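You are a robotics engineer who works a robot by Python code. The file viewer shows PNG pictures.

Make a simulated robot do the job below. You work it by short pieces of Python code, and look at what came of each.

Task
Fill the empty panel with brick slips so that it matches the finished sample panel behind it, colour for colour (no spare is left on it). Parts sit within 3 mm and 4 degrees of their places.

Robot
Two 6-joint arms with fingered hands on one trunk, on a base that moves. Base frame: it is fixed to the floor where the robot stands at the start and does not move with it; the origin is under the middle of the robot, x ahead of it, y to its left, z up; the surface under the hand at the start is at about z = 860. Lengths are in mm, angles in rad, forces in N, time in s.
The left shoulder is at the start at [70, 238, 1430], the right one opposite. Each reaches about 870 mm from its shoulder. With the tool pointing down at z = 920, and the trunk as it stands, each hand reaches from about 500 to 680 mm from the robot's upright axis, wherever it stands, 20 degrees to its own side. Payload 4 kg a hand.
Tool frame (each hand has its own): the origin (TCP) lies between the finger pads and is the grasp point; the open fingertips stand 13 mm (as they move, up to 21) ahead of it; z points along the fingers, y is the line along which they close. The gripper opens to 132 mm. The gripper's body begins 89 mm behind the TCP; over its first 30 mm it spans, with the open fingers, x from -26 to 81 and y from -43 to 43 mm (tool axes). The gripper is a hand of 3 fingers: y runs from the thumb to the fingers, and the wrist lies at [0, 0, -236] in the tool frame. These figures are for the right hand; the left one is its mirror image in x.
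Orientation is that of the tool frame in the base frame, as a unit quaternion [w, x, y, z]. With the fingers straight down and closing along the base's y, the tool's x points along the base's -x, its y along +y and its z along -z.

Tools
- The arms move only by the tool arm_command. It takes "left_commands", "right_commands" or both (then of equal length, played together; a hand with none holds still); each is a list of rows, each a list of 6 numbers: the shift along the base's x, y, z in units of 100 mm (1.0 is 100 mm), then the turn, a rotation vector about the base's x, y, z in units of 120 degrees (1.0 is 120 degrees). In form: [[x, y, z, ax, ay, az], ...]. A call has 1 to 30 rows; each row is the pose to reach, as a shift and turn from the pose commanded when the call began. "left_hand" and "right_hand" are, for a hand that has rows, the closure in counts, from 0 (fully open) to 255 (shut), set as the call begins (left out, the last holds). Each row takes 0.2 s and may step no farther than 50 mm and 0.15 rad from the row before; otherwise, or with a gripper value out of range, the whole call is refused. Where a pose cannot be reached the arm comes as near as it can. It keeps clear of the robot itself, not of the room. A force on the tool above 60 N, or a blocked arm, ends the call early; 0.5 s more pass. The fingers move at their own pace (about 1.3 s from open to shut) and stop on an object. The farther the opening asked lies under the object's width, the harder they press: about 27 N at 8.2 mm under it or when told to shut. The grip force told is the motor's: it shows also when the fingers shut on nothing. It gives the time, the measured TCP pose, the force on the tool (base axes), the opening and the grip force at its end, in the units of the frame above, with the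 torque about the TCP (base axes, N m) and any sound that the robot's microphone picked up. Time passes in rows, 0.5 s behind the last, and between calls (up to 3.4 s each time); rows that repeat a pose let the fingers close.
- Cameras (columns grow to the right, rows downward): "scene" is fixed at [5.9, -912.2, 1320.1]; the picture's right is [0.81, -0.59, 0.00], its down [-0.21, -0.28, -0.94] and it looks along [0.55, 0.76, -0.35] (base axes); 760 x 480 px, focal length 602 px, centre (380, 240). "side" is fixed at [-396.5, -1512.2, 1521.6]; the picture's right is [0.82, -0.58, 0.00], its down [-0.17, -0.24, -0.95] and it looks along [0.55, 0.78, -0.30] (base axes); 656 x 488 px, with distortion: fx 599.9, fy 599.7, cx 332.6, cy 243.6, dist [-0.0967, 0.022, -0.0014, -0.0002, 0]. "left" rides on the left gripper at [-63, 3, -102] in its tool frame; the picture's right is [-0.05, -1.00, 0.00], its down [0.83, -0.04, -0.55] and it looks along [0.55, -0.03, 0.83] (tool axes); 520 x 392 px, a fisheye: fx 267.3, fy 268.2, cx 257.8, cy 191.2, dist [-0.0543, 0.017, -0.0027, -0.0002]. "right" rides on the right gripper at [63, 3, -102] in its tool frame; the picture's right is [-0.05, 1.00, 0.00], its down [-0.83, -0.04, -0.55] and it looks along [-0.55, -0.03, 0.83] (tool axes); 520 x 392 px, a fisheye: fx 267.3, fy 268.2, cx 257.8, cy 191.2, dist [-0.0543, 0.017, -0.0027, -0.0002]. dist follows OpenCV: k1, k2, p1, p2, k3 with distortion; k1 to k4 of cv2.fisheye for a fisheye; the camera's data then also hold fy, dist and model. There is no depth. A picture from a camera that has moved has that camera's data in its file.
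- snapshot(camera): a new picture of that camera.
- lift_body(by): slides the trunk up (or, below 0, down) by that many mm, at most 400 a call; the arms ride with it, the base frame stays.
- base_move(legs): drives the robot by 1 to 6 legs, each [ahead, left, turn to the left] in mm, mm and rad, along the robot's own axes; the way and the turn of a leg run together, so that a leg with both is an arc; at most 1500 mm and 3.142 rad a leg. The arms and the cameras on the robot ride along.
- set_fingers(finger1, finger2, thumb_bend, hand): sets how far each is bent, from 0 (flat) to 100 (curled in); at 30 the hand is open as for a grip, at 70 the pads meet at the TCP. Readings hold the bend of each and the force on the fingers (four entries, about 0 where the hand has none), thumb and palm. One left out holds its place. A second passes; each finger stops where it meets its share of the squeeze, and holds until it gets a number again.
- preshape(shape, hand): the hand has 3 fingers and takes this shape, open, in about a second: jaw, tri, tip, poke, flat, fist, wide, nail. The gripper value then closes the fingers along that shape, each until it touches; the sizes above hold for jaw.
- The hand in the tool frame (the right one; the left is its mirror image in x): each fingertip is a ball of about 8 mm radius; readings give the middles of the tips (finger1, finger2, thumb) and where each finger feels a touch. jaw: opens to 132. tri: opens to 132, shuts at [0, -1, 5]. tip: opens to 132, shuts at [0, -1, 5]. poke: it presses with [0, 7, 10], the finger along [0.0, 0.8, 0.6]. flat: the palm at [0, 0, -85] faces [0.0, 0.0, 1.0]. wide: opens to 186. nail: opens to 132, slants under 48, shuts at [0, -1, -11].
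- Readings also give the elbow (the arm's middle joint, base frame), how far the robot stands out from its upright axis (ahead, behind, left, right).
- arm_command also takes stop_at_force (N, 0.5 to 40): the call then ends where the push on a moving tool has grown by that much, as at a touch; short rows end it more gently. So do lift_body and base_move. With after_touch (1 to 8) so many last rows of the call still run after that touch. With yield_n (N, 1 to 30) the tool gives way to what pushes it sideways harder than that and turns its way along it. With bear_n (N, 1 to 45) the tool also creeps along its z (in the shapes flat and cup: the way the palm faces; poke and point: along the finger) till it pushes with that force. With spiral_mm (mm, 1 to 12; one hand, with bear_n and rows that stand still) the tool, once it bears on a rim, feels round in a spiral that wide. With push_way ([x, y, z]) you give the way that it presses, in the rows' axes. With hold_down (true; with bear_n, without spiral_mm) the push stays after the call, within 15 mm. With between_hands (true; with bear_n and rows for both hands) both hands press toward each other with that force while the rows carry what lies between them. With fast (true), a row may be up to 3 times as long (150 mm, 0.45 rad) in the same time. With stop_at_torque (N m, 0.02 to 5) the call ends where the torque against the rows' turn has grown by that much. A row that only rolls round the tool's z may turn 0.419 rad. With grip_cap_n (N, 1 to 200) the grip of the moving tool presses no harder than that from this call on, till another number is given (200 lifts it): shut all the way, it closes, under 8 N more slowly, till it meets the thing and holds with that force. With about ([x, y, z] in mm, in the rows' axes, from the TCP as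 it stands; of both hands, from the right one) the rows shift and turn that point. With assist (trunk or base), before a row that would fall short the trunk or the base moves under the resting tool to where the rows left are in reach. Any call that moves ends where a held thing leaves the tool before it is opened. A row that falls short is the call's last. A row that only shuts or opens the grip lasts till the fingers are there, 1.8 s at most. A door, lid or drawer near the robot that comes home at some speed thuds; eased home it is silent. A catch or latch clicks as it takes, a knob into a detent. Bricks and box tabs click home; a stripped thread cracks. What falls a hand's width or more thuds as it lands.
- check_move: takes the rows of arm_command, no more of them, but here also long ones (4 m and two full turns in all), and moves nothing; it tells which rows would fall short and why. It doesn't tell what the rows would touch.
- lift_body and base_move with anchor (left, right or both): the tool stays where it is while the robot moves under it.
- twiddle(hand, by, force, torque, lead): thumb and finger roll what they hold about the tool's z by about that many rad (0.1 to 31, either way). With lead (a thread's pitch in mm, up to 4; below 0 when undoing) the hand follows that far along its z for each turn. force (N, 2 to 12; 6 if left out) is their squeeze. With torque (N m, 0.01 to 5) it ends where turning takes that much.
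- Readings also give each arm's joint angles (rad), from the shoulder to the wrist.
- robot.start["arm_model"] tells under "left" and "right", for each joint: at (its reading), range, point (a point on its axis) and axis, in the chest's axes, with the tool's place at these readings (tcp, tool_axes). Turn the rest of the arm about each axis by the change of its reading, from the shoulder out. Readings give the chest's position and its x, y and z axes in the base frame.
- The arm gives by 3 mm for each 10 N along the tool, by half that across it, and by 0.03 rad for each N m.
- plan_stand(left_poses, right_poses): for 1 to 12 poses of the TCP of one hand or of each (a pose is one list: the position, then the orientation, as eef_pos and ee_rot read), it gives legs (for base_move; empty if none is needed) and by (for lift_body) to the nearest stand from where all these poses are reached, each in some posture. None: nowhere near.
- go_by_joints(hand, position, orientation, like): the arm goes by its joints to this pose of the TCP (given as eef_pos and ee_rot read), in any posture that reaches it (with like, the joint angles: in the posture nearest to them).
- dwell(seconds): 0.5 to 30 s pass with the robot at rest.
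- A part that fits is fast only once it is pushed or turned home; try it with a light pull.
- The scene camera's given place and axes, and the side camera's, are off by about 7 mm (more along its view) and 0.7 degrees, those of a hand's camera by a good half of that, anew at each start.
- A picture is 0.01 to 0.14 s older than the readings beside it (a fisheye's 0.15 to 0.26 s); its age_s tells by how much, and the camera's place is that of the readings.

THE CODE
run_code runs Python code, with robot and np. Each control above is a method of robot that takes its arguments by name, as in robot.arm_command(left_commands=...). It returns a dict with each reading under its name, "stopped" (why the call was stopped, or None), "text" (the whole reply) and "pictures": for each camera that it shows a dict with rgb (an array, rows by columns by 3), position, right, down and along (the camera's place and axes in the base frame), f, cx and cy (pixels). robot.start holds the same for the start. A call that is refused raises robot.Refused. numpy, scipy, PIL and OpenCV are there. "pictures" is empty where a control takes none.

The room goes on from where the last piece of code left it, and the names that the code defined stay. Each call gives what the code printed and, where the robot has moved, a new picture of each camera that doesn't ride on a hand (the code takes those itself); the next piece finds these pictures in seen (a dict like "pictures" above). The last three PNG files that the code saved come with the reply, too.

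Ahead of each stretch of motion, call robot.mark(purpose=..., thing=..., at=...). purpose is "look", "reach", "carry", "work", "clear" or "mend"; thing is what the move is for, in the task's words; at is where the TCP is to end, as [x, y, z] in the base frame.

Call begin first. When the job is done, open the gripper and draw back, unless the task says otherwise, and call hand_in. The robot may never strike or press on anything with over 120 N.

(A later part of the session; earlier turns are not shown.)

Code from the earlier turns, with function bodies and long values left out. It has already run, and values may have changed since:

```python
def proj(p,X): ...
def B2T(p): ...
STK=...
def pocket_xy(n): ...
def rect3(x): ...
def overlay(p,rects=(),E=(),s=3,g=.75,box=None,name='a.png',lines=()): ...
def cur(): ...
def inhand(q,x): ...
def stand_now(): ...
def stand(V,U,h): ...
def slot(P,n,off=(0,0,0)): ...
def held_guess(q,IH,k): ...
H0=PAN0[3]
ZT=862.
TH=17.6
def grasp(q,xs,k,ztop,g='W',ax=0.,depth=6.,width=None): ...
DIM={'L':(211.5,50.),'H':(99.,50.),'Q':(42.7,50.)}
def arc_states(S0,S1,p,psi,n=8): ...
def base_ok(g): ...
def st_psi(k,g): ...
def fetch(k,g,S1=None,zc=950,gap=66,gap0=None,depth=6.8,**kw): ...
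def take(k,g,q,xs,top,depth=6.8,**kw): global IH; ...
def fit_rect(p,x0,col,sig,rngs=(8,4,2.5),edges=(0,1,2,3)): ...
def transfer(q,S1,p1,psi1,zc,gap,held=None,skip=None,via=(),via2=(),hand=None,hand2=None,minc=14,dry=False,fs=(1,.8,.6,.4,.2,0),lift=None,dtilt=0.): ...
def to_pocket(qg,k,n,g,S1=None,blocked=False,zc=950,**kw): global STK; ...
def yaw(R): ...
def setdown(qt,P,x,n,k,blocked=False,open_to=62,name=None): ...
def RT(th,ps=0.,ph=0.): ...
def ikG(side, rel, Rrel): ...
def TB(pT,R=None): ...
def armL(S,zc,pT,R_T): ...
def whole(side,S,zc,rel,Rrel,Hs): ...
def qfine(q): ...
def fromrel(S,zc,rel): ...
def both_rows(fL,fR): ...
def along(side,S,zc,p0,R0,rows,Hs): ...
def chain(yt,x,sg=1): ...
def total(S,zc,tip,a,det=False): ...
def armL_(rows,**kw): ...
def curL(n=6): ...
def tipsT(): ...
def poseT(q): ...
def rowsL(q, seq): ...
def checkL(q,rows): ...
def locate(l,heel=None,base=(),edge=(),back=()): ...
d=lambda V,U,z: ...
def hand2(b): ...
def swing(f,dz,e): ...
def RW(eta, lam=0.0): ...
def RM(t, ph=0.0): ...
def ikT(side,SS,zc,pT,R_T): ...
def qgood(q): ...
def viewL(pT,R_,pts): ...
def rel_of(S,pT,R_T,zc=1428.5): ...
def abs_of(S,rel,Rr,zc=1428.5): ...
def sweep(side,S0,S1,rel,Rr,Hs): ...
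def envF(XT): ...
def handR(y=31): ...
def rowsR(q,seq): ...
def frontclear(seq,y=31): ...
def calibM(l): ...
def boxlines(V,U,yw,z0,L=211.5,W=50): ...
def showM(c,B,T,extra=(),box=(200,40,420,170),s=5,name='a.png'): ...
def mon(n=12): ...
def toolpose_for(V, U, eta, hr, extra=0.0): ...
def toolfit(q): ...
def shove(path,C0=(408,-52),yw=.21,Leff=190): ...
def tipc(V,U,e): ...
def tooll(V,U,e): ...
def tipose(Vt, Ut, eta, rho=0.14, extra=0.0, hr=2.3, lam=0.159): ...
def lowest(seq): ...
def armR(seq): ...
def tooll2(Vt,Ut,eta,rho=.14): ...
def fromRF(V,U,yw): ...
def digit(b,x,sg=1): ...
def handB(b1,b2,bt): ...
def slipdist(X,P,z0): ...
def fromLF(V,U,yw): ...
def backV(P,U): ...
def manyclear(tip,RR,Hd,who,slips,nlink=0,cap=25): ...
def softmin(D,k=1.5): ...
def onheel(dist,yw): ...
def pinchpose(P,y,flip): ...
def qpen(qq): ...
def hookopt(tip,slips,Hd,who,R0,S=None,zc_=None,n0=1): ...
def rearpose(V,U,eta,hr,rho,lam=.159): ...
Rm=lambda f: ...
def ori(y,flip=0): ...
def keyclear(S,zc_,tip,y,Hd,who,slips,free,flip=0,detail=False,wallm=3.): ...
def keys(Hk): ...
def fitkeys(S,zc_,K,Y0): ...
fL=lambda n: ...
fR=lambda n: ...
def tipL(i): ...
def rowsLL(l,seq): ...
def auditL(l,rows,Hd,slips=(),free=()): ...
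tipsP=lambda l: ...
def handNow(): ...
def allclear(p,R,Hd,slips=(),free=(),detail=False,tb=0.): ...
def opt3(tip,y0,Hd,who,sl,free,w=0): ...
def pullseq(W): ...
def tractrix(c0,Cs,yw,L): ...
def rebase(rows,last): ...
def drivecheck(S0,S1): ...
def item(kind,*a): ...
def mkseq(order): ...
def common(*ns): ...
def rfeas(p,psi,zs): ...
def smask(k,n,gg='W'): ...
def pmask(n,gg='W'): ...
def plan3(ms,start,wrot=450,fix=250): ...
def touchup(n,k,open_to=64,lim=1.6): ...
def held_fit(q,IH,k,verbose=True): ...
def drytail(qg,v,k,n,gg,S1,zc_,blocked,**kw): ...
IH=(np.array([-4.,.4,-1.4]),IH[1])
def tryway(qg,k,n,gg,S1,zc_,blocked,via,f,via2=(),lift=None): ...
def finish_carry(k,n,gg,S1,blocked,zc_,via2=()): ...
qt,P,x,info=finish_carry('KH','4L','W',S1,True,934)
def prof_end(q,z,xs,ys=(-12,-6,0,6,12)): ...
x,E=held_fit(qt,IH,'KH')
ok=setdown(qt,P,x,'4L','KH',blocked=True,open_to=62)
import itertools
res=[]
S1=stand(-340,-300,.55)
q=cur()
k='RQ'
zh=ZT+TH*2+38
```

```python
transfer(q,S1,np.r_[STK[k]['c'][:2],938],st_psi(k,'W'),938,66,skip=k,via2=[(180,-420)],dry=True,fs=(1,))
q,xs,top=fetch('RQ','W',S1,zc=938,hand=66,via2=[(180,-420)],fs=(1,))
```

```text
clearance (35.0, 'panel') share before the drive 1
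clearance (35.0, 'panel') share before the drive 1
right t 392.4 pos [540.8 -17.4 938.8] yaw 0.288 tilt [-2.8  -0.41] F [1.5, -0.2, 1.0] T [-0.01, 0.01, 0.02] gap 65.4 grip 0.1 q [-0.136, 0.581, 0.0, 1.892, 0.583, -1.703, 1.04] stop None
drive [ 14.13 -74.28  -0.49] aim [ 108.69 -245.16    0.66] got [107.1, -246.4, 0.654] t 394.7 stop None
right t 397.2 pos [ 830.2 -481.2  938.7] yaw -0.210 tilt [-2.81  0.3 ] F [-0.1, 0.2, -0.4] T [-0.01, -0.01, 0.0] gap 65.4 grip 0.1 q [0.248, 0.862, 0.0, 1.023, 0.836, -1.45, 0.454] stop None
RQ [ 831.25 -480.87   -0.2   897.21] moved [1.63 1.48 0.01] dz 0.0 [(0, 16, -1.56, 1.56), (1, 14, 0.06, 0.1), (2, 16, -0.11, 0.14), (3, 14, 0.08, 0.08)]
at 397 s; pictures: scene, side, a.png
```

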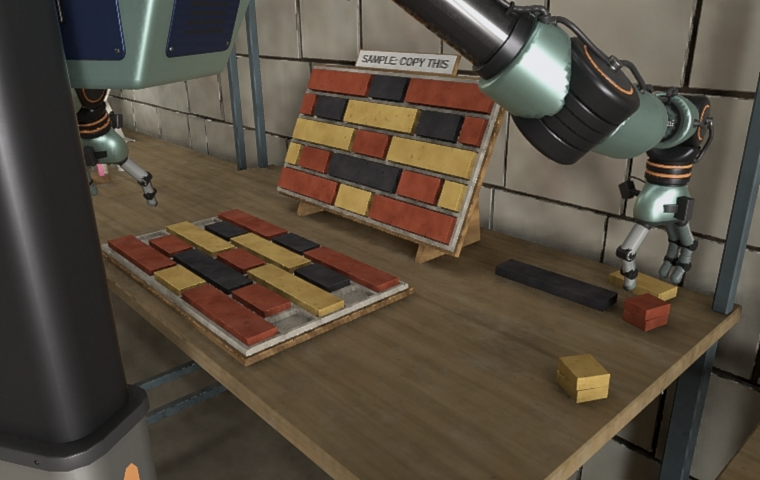

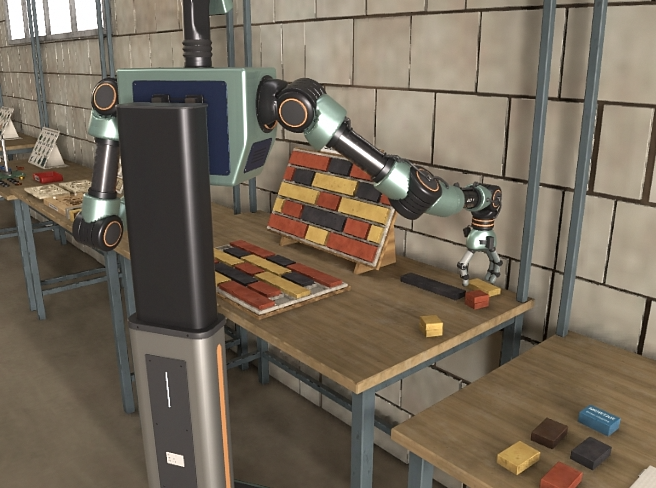

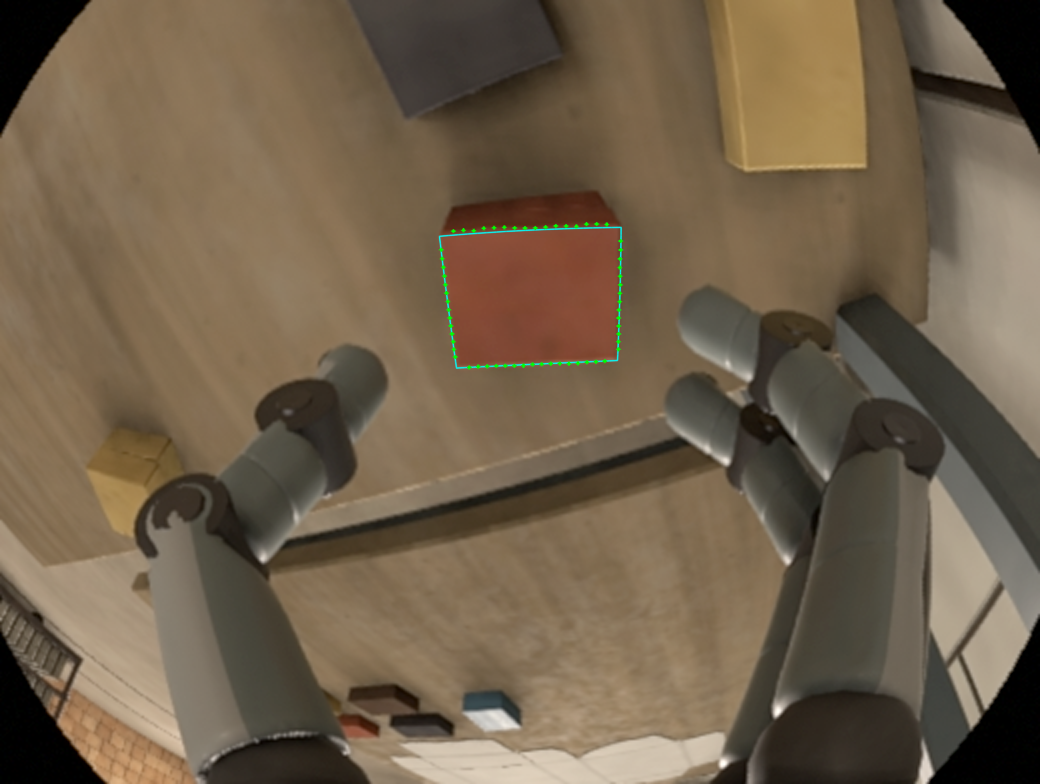

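```python
STK['RQ']['c']=xs[:3].copy()
qg=take('RQ','W',q,xs,top,depth=7.2)
S1=stand(-400,-160,1.05); drivecheck(stand_now(),S1)
for via in ([(200,-420,936)],[(180,-420,936)],[(150,-400,936)]):
    for f in (1,.8,.6,.4,.2,0):
        print(via,f,tryway(qg,'RQ','4LL','W',S1,936,True,via,f))
```

```text
grasp shift [  1.48  -0.07 -43.71] 0.008
right t 398.3 pos [ 828.9 -480.9  895. ] yaw -0.200 tilt [-4.08  1.83] F [-0.6, -0.3, 0.0] T [0.0, 0.02, 0.0] gap 65.4 grip 0.0 q [0.318, 0.78, 0.0, 0.846, 0.754, -1.36, 0.358] stop None
right t 399.6 pos [ 829.  -480.9  895. ] yaw -0.200 tilt [-2.81  0.28] F [-0.5, 0.3, -0.3] T [0.01, 0.01, -0.01] gap 45.8 grip 27.6 q [0.316, 0.78, 0.0, 0.848, 0.754, -1.358, 0.36] stop None
in hand [ 3.15  1.8  -6.41] yaw -0.0130 [(0, 10, -0.11, 0.14), (2, 16, -0.01, 0.16), (3, 6, 0.01, 0.06)] tips [[12.0, 31.2, 5.4], [-11.6, 30.6, 4.5], [0.0, -30.4, 3.2]] [12.5, 13.2, 0.0, 0.0, 25.8, 0.0]
base ok False left {}
[(200, -420, 936)] 1 (-26.2, 'sample')
[(200, -420, 936)] 0.8 (-19.8, 'sample')
[(200, -420, 936)] 0.6 (-9.2, 'sample')
[(200, -420, 936)] 0.4 (4.9, 'sample')
[(200, -420, 936)] 0.2 (14.0, 'sample')
[(200, -420, 936)] 0 (21.1, 'sample')
[(180, -420, 936)] 1 (-26.2, 'sample')
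[(180, -420, 936)] 0.8 (-16.1, 'sample')
[(180, -420, 936)] 0.6 (-1.9, 'sample')
[(180, -420, 936)] 0.4 (15.8, 'sample')
[(180, -420, 936)] 0.2 (27.0, 'panel')
[(180, -420, 936)] 0 (27.0, 'panel')
[(150, -400, 936)] 1 (-26.2, 'sample')
[(150, -400, 936)] 0.8 (-10.7, 'sample')
[(150, -400, 936)] 0.6 (9.0, 'sample')
[(150, -400, 936)] 0.4 (27.0, 'panel')
[(150, -400, 936)] 0.2 (27.0, 'panel')
[(150, -400, 936)] 0 (27.0, 'panel')
at 400 s; pictures: scene, side, a.png
```

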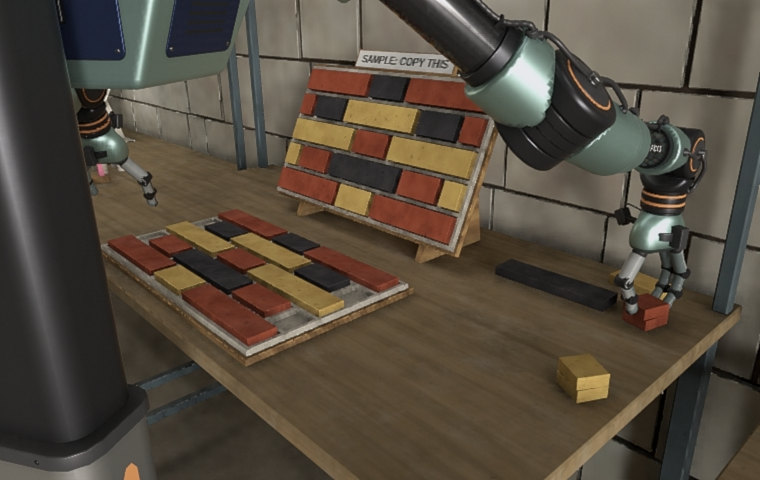

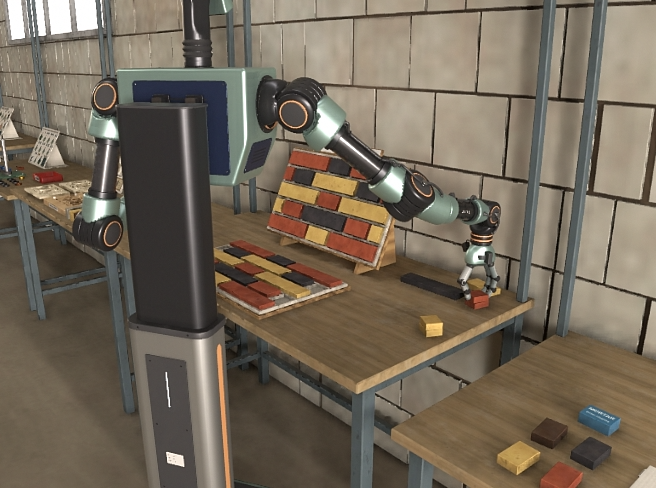

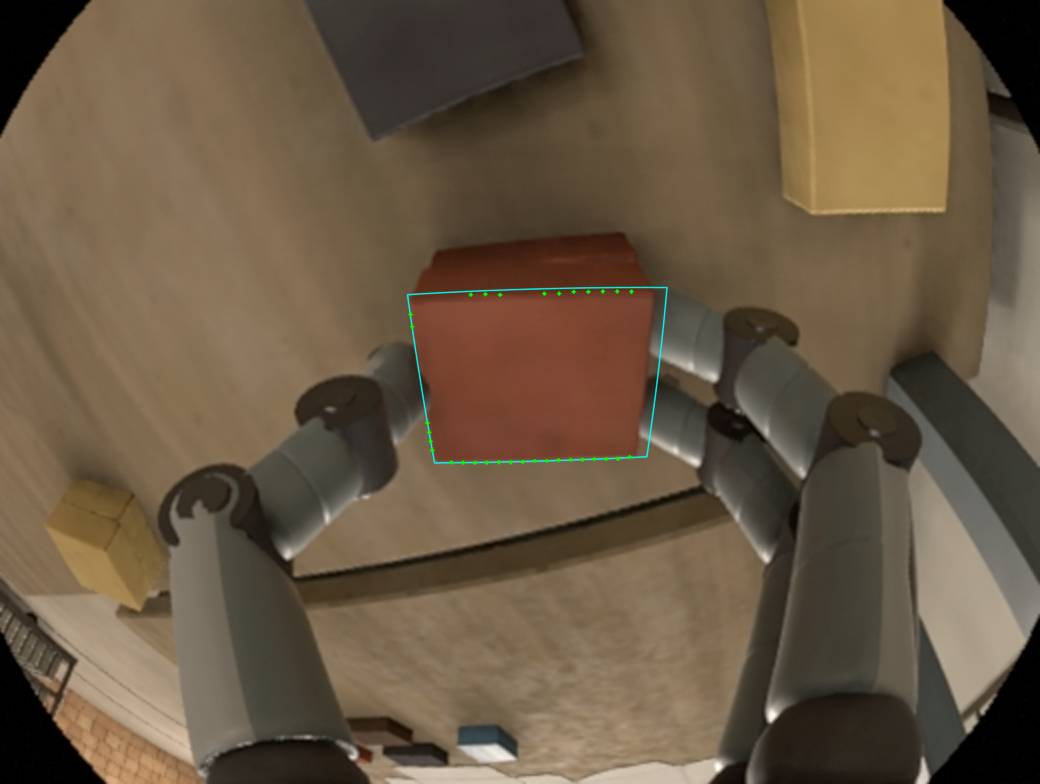

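```python
S0=stand_now(); A=[a[0] for a in arc_states(S0,S1,np.zeros(3),0,n=10)]; G=np.array([np.r_[B2T(s[:2]),s[2]-H0] for s in A]); print(G.round(2),base_ok(G),base_ok(G*[1,-1,-1]))
```

```text
[[-341.61 -301.07    0.55]
 [-344.48 -284.17    0.6 ]
 [-348.29 -267.45    0.66]
 [-353.04 -250.98    0.71]
 [-358.69 -234.8     0.77]
 [-365.25 -218.96    0.83]
 [-372.68 -203.51    0.88]
 [-380.97 -188.5     0.94]
 [-390.09 -173.99    0.99]
 [-400.   -160.      1.05]] [False  True  True  True  True  True  True  True  True  True] [ True  True  True  True  True  True  True  True  True  True]
at 400 s; pictures: none, as the robot has not moved
```

```python
def qfit(q,x0,col,sg,edges=(0,1,2,3)):
    qq=dict(q); qq['mask_fingers']=False
    return fit_rect(qq,x0,col,sg,rngs=(5,3,2.5),edges=edges)
x0=np.array([*qg['tp'][:2],yaw(qg['tR']),897.2,*DIM['Q'],0,0])
for sg,ed in (([3,3,.04,2.,.01,.01,1e-4,1e-4],(0,1,2,3)),([3,3,.04,2.,.01,.01,1e-4,1e-4],(1,2,3)),([3,3,.04,.3,3,3,1e-4,1e-4],(0,1,2,3))):
    xg,ig,Eg=qfit(qg,x0,'R',sg,ed); print(inhand(qg,xg)[0],xg[2]-yaw(qg['tR']),xg[3:6],ig)
xg,ig,Eg=qfit(qg,x0,'R',[3,3,.04,1.,.01,.01,1e-4,1e-4]); overlay(qg,[rect3(xg)],Eg,s=3)
```

```text
[-0.96  0.57 -1.74] -0.016142667857165893 [896.55  42.7   50.  ] [(0, 10, -1.36, 1.36), (1, 14, 0.1, 0.16), (2, 16, -0.06, 0.09), (3, 11, 0.05, 0.12)]
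[-1.13  0.57 -1.62] -0.015156464994528246 [896.43  42.7   50.  ] [(1, 14, 0.05, 0.13), (2, 16, 0.02, 0.14), (3, 11, -0.03, 0.11)]
[ 0.51  0.61 -2.4 ] -0.014686460107189797 [897.2   44.61  49.62] [(0, 11, -0.06, 0.13), (1, 14, -0.04, 0.18), (2, 16, 0.02, 0.14), (3, 12, -0.01, 0.07)]
at 400 s; pictures: a.png
```

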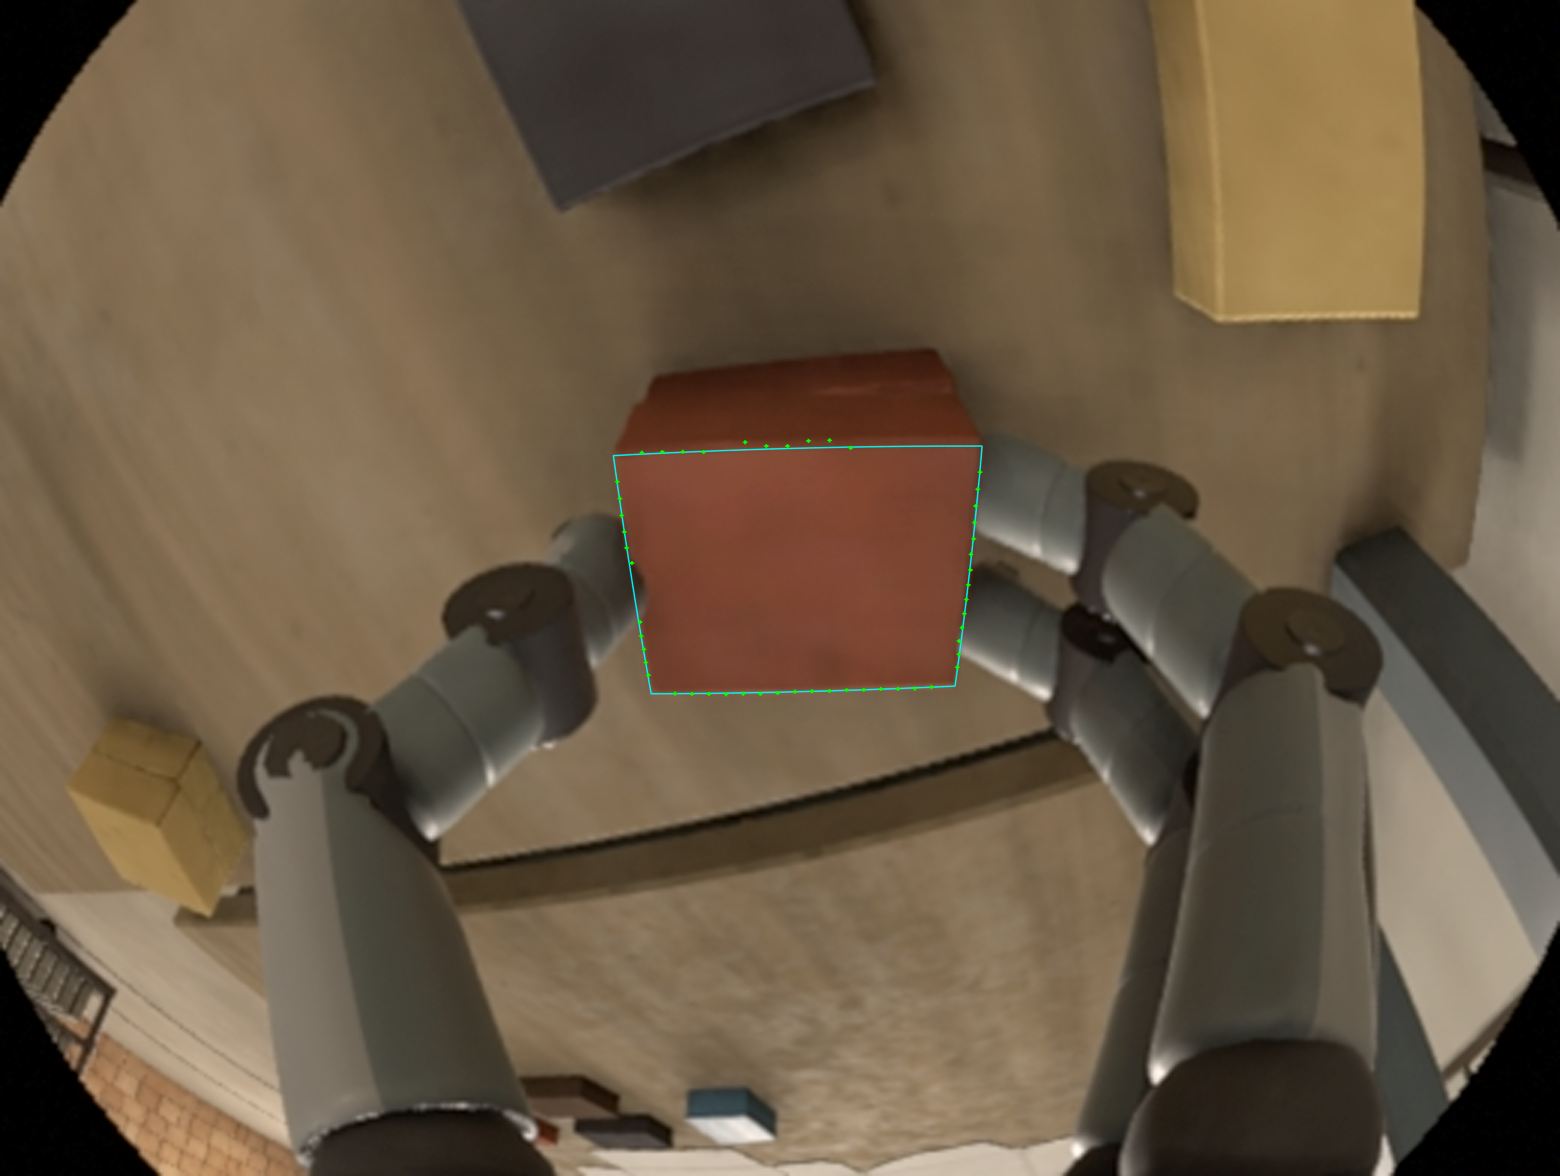

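```python
held_fit0=held_fit
def held_fit(q,IH,k,verbose=True):
    if k[1]!='Q': return held_fit0(q,IH,k,verbose)
    x0=held_guess(q,IH,k); x,info,E=qfit(q,x0,k[0],[2,2,.03,.7,.01,.01,.004,.003],(1,2,3))
    ih=inhand(q,x); xa=x.copy(); xa[:2]+=q['tR'][:2,0]*(IH[0][0]-ih[0][0])*.5
    if verbose: print('held in hand',ih[0],'was',IH[0],'yaw in hand %.4f'%(x[2]-yaw(q['tR'])),'pitch,roll',x[6:]*1000,info)
    return xa,E
IH=inhand(qg,xg); IH[0][:]=[-.6,.58,-2.]
qt,P,x,info=to_pocket(qg,'RQ','4LL','W',S1,True,zc=936,via=[(170,-415,936)],fs=(.2,))
print(info['sd'][:3])
```

```text
clearance (27.0, 'panel') share before the drive 0.2
right t 402.1 pos [ 639.5 -249.8  936.7] yaw -0.243 tilt [-1.58 -1.23] F [-0.3, -0.3, -0.3] T [-0.01, 0.02, -0.01] gap 45.3 grip 27.0 q [0.012, 0.333, 0.0, 1.813, 0.34, -1.812, 0.976] stop None
drive [ 60.84 141.81   0.5 ] aim [  33.87 -112.49    1.16] got [29.7, -106.2, 1.156] t 404.6 stop None
right t 406.9 pos [450.2 348.1 909.1] yaw 0.113 tilt [-4.32  1.17] F [-0.6, 0.0, -1.3] T [0.0, 0.02, 0.02] gap 45.1 grip 27.0 q [0.567, -0.079, 0.0, 1.005, -0.063, -1.573, 1.084] stop None
panel dV,dU [ 0.85 -0.34] dz 1.35 dyaw -0.0001 tilt [0.94 0.31] sd [0.55 0.37 0.4 ] ribs 0 3 slip pts 88 med [1.87, 0.25]
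held in hand [-1.53  0.65 -1.22] was [-0.6   0.58 -2.  ] yaw in hand -0.0161 pitch,roll [2.54 0.16] [(1, 14, 0.06, 0.27), (2, 16, -0.03, 0.14), (3, 11, 0.13, 0.15)]
aim [-1.24  0.25] 0.0112 underside 11.6
[0.55 0.37 0.4 ]
at 407 s; pictures: scene, side, b.png
```

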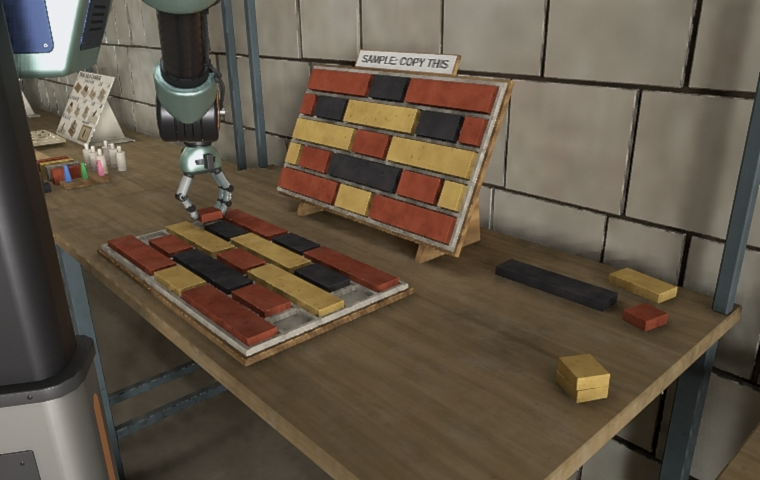

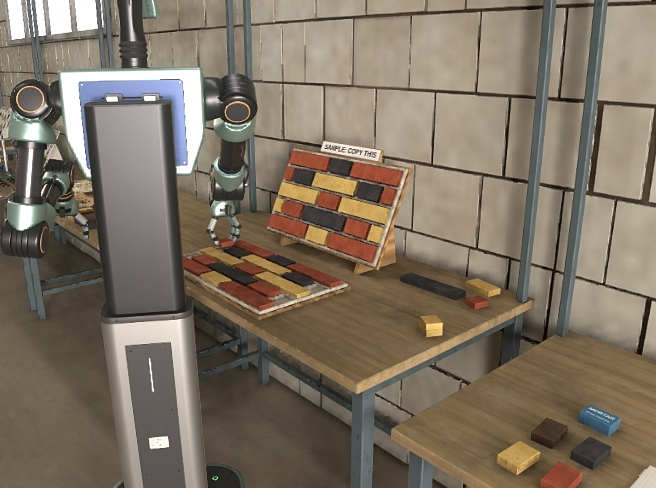

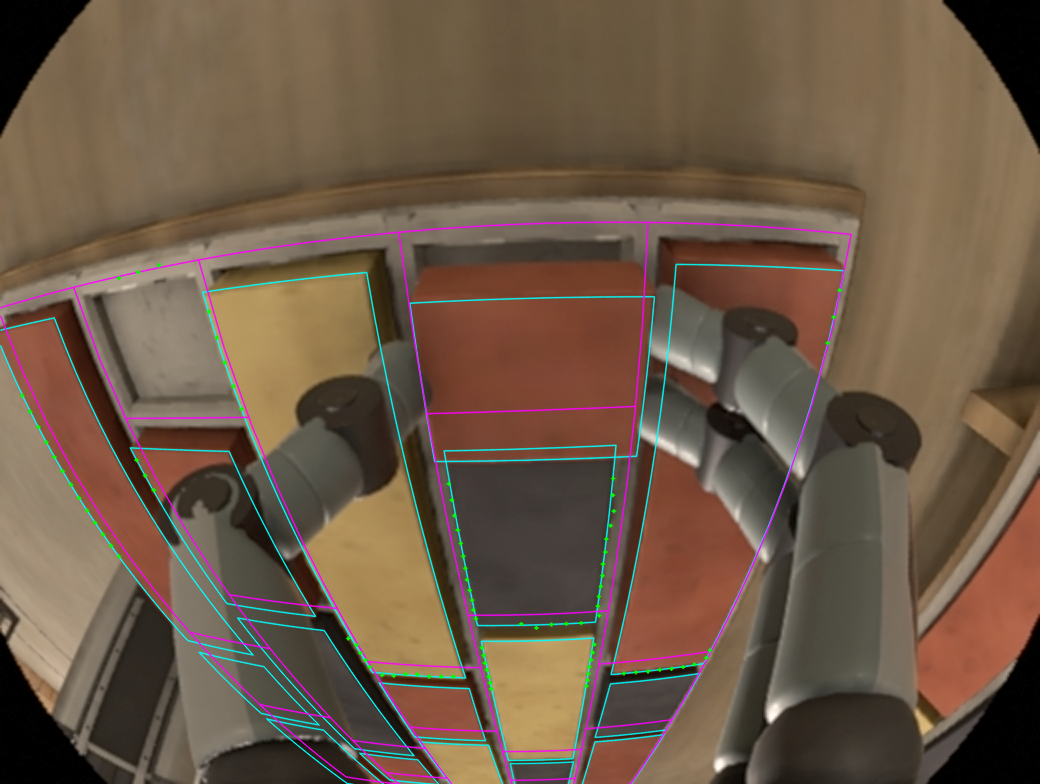

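```python
from PIL import Image, ImageDraw
def pocketview(qt,P,x,n,box=(150,90,390,260),s=6,name='z.png'):
    im=Image.fromarray(np.clip(qt['rgb'],0,255).astype(np.uint8)).crop(box).resize(((box[2]-box[0])*s,(box[3]-box[1])*s),Image.BICUBIC); d=ImageDraw.Draw(im)
    def poly(C,col):
        for i in range(4):
            X=C[i]+np.linspace(0,1,15)[:,None]*(C[(i+1)%4]-C[i]); uv=(proj(qt,X)-box[:2]+.5)*s; d.line([tuple(u) for u in uv],fill=col,width=1)
    sl=slot(P,n).copy(); a=sl.copy(); a[3]=P[2]; a[4]+=3; a[5]+=3; poly(rect3(a),(255,0,255))
    if x is not None:
        poly(rect3(x),(0,255,255)); b=x.copy(); b[3]-=TH; poly(rect3(b),(255,255,0))
    else: poly(rect3(sl),(0,255,255))
    im.save(name)
pocketview(qt,P,x,'4LL')
```

```text
at 407 s; pictures: z.png
```

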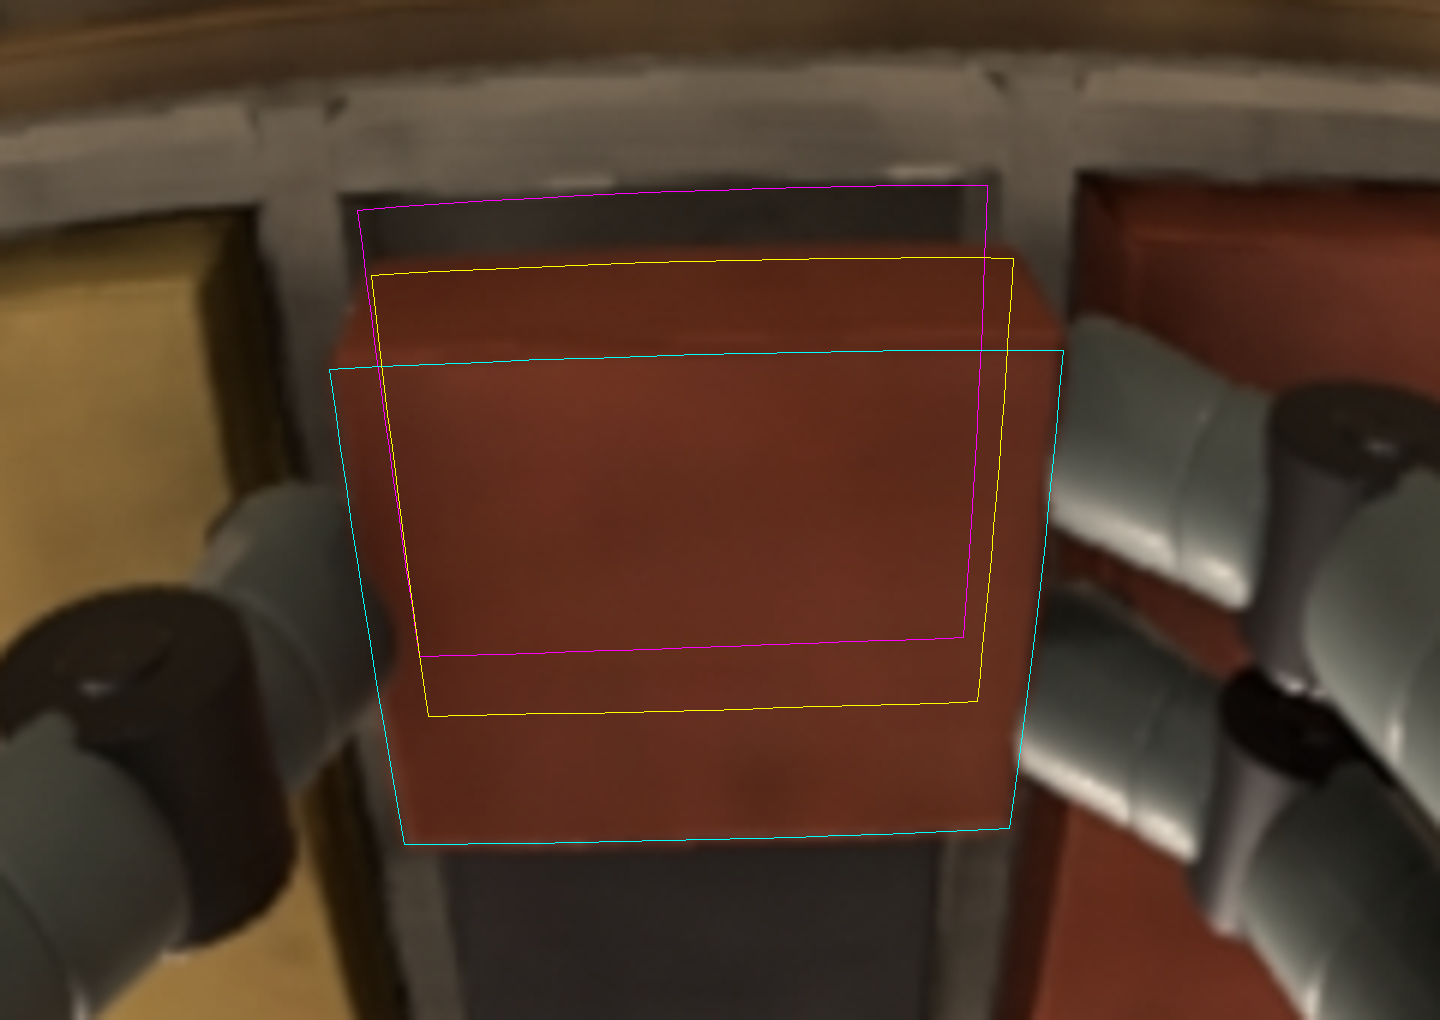

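```python
IH[0][0]=0.3
x,E=held_fit(qt,IH,'RQ')
ok=setdown(qt,P,x,'4LL','RQ',blocked=True,open_to=62); print(ok)
```

```text
held in hand [-1.52  0.65 -1.23] was [ 0.3   0.58 -2.  ] yaw in hand -0.0161 pitch,roll [2.48 0.16] [(1, 14, 0.07, 0.26), (2, 16, -0.03, 0.14), (3, 11, 0.13, 0.15)]
set: shift [-1.19 -0.21] 0.0112 dz -4.1 underside then 7.5 over the ribs
right t 407.6 pos [447.1 347.4 905.7] yaw 0.120 tilt [-2.99  2.65] F [0.2, -0.1, -0.6] T [0.0, 0.0, 0.01] gap 45.1 grip 26.7 q [0.569, -0.08, 0.0, 0.995, -0.066, -1.562, 1.079] stop None
panel dV,dU [-1.4  -0.44] dz 0.43 dyaw 0.0001 tilt [0.78 0.08] sd [0.54 0.33 0.36] ribs 1 4 slip pts 87 med [0.2, 0.27]
held in hand [-1.44  0.68 -1.34] was [ 0.3   0.58 -2.  ] yaw in hand -0.0170 pitch,roll [ 2.88 -0.4 ] [(1, 14, 0.08, 0.23), (2, 16, 0.04, 0.19), (3, 11, 0.05, 0.17)]
left over [-0.63  0.42] 0.0053 underside 8.9
right t 408.8 pos [448.3 348.9 905.5] yaw 0.120 tilt [-1.5   1.33] F [-0.3, -0.6, 0.3] T [0.01, 0.01, 0.02] gap 61.8 grip 0.0 q [0.571, -0.08, 0.0, 0.99, -0.066, -1.559, 1.079] stop None
panel dV,dU [-1.29  1.07] dz 1.51 dyaw -0.0009 tilt [0.25 0.76] sd [0.5  0.32 0.33] ribs 1 4 slip pts 116 med [0.42, 0.2]
laid 4LL [-0.83 -1.41 -0.01] -0.0112
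  own fit dz 0.0 [-0.84 -1.33] [(0, 5, -1.2, 1.2), (1, 14, 0.07, 0.09), (2, 16, -0.04, 0.15), (3, 14, 0.02, 0.08)]
True
at 409 s; pictures: scene, side, a.png
```

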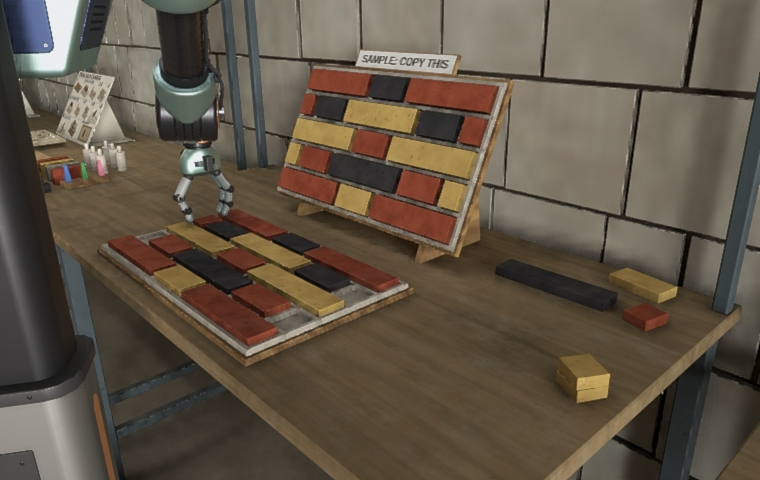

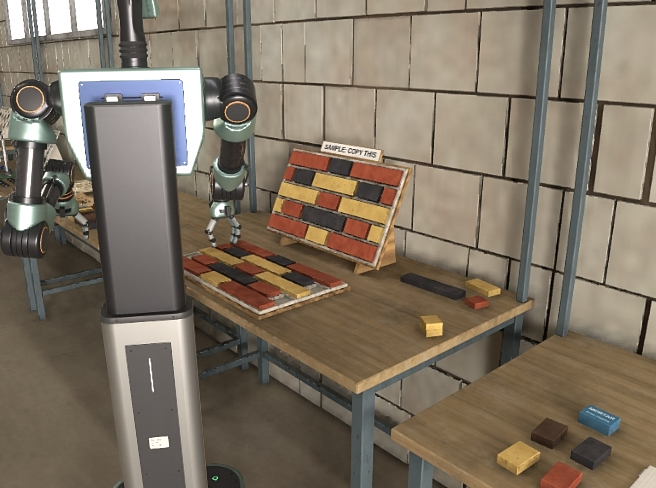

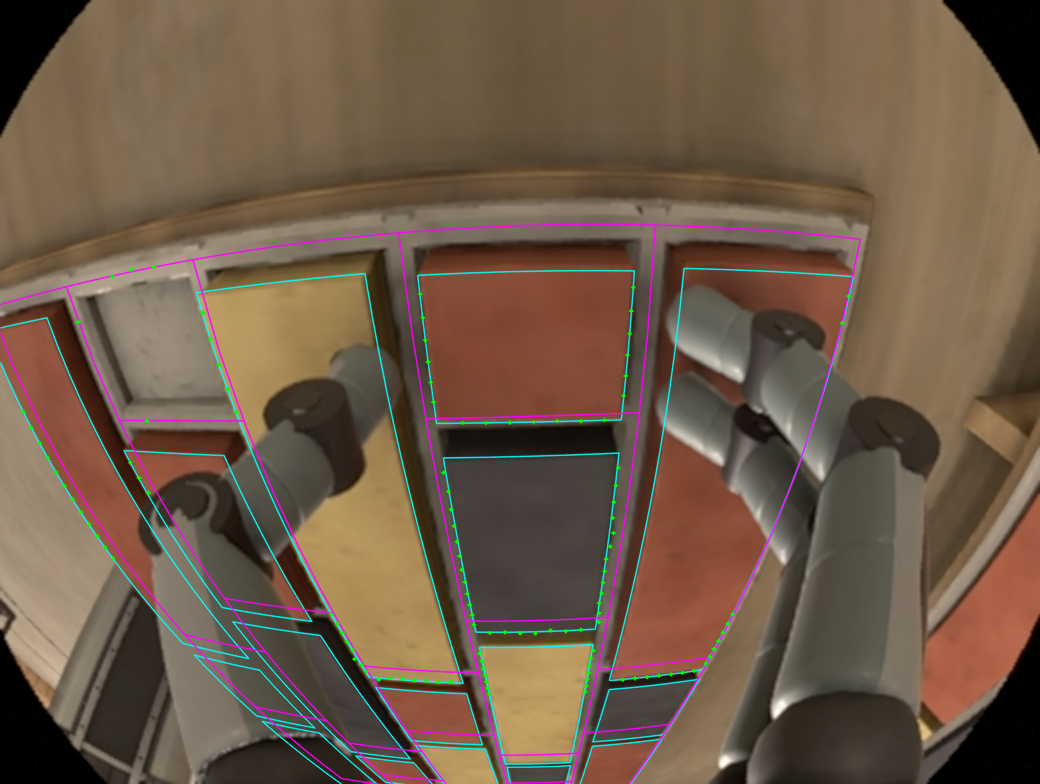

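```python
res=[]
for order in set(itertools.permutations(['4RR','2RR','2LL'])):
    cnt={'RQ':1,'YQ':2}; ms=[]
    for n in order:
        k='RQ' if n[0]=='4' else 'YQ'; ms+= [smask(k,cnt[k]),pmask(n)]; cnt[k]-=1
    o,t=plan3(ms,stand_now()); res.append((t,order,o))
res.sort()
for r_ in res[:3]: print(r_)
S1=stand(*res[0][2][0]); drivecheck(stand_now(),S1)
q=cur(); k='RQ'
for via2 in ([],[(180,-420)],[(200,-450)]):
  for f in (1,.8,.6):
    try: transfer(q,S1,np.r_[STK[k]['c'][:2],930],st_psi(k,'W'),930,66,skip=k,via2=via2,dry=True,fs=(f,)); print(via2,f,'ok')
    except AssertionError: pass
```

```text
(2209, ('4RR', '2RR', '2LL'), [(-260.0, -180.0, 0.35), (-400.0, -80.0, 0.2), (-400.0, -80.0, 0.2), (-400.0, -80.0, 0.2), (-400.0, -100.0, 0.2), (-540.0, -40.0, 0.95)])
(2282, ('2RR', '4RR', '2LL'), [(-400.0, -80.0, 0.2), (-400.0, -80.0, 0.2), (-280.0, -220.0, 0.35), (-480.0, -180.0, 0.35), (-480.0, -180.0, 0.35), (-520.0, -140.0, 1.05)])
(2597, ('4RR', '2LL', '2RR'), [(-320.0, -280.0, 0.5), (-540.0, -260.0, 0.5), (-540.0, -260.0, 0.5), (-540.0, -160.0, 1.05), (-520.0, -240.0, 0.45), (-540.0, -220.0, 0.45)])
base ok True left {}
clearance (-56.9, 'sample') share before the drive 1
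clearance (-58.6, 'sample') share before the drive 0.8
clearance (-57.6, 'sample') share before the drive 0.6
clearance (27.0, 'panel') share before the drive 1
[(180, -420)] 1 ok
clearance (8.1, 'sample') share before the drive 0.8
clearance (-25.1, 'sample') share before the drive 0.6
clearance (15.1, 'sample') share before the drive 1
[(200, -450)] 1 ok
clearance (-9.0, 'sample') share before the drive 0.8
clearance (-25.1, 'sample') share before the drive 0.6
at 409 s; pictures: none, as the robot has not moved
```

```python
q,xs,top=fetch('RQ','W',S1,zc=932,hand=66,via2=[(180,-420)],fs=(1,))
```

```text
clearance (29.0, 'panel') share before the drive 1
right t 411.1 pos [508.5  46.5 931.6] yaw 0.500 tilt [-1.72  1.02] F [-0.8, 1.4, 0.3] T [0.01, -0.02, -0.02] gap 64.7 grip 0.1 q [-0.312, 0.679, 0.0, 2.004, 0.644, -1.602, 0.923] stop None
drive [  94.5  -115.11   -0.7 ] aim [ 175.21 -117.2     0.46] got [181.0, -118.7, 0.477] t 413.4 stop None
right t 416.1 pos [ 832.9 -479.8  932. ] yaw -0.204 tilt [-2.24  5.92] F [-0.1, 0.4, 0.8] T [0.01, 0.01, -0.01] gap 64.7 grip 0.1 q [0.168, 0.885, 0.0, 1.091, 0.881, -1.433, 0.304] stop None
RQ [ 831.   -481.09   -0.14  879.45] moved [-0.26 -0.22  0.06] dz -0.2 [(0, 16, -1.39, 1.39), (1, 14, 0.09, 0.09), (2, 16, -0.15, 0.22), (3, 14, 0.07, 0.07)]
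at 416 s; pictures: scene, side, a.png
```

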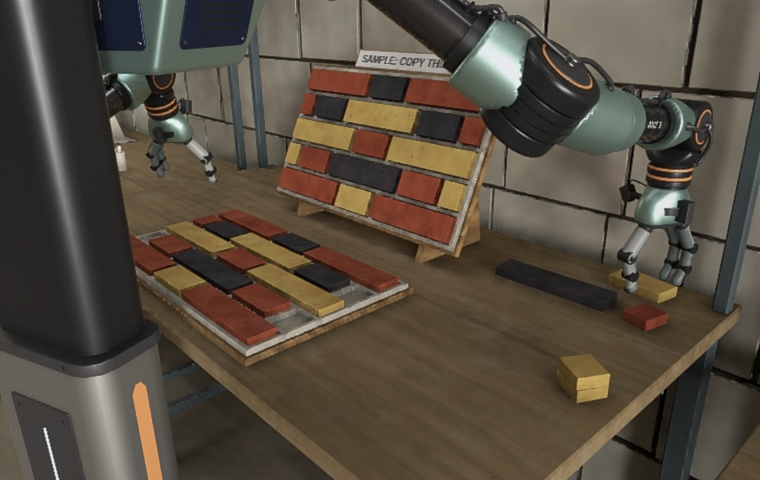

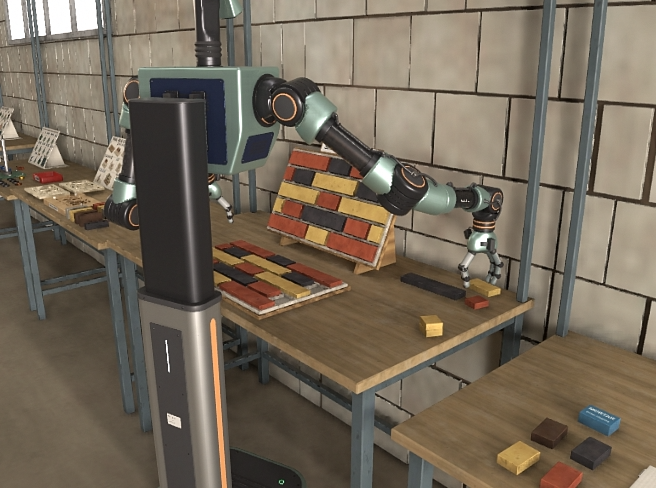

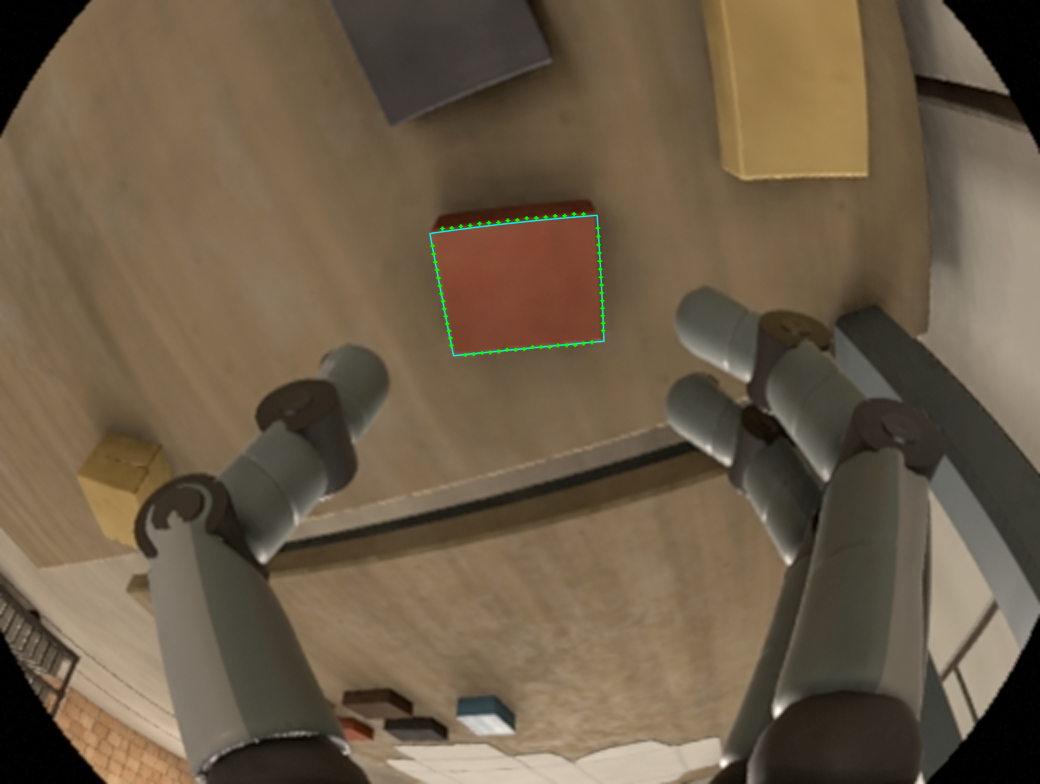

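```python
def takeQ(k,q,xs,top,depth=7.0):
    global IH
    qg,xg,Eg,_=grasp(q,xs,k,top,'W',depth=depth)
    x0=np.array([*qg['tp'][:2],yaw(qg['tR'])-.012,top,*DIM['Q'],0,0]); xg,ig,Eg=qfit(qg,x0,k[0],[3,3,.04,1.,.01,.01,1e-4,1e-4],(1,2,3)); IH=inhand(qg,xg)
    print('refit in hand',IH[0],'yaw %.4f'%(xg[2]-yaw(qg['tR'])),ig); overlay(qg,[rect3(xg)],Eg,s=2); return qg
qg=takeQ('RQ',q,xs,top)
S1=stand(-400,-80,.2); drivecheck(stand_now(),S1)
for via in ([],[(250,-520,930)],[(200,-450,930)]):
    for f in (1,.8,.6,.4,.2,0):
        print(via,f,tryway(qg,'RQ','4RR','W',S1,930,True,via,f))
```

```text
grasp shift [ -2.52  -0.26 -55.61] 0.064
right t 417.6 pos [ 828.5 -482.   875.9] yaw -0.140 tilt [-4.33 -1.11] F [-0.3, -0.9, -0.4] T [-0.01, 0.0, -0.03] gap 64.7 grip 0.1 q [0.232, 0.777, 0.0, 0.901, 0.782, -1.318, 0.145] stop None
right t 418.8 pos [ 828.2 -481.6  875.5] yaw -0.140 tilt [-2.82  0.2 ] F [-0.6, 0.2, -0.4] T [0.0, -0.03, -0.01] gap 45.8 grip 26.9 q [0.232, 0.777, 0.0, 0.901, 0.78, -1.318, 0.145] stop None
in hand [ 2.73  1.93 -7.53] yaw 0.0028 [(0, 9, -0.11, 0.27), (2, 16, -0.06, 0.14), (3, 7, 0.03, 0.05)] tips [[11.9, 30.5, 5.4], [-12.4, 30.9, 4.6], [-0.1, -30.2, 3.2]] [12.7, 12.5, 0.0, 0.0, 25.1, 0.0]
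refit in hand [-1.39  0.78 -3.03] yaw 0.0016 [(1, 14, 0.04, 0.06), (2, 16, 0.02, 0.14), (3, 12, 0.02, 0.12)]
base ok True left {}
[] 1 (-6.5, 'sample')
[] 0.8 (14.6, 'sample')
[] 0.6 (21.0, 'panel')
[] 0.4 (21.0, 'panel')
[] 0.2 (21.0, 'panel')
[] 0 (13.8, 'YQ')
[(250, -520, 930)] 1 (-6.5, 'sample')
[(250, -520, 930)] 0.8 (-1.8, 'sample')
[(250, -520, 930)] 0.6 (21.0, 'panel')
[(250, -520, 930)] 0.4 (21.0, 'panel')
[(250, -520, 930)] 0.2 (21.0, 'panel')
[(250, -520, 930)] 0 (21.0, 'panel')
[(200, -450, 930)] 1 (-6.5, 'sample')
[(200, -450, 930)] 0.8 (1.3, 'sample')
[(200, -450, 930)] 0.6 (21.0, 'panel')
[(200, -450, 930)] 0.4 (21.0, 'panel')
[(200, -450, 930)] 0.2 (21.0, 'panel')
[(200, -450, 930)] 0 (21.0, 'panel')
at 419 s; pictures: scene, side, a.png
```

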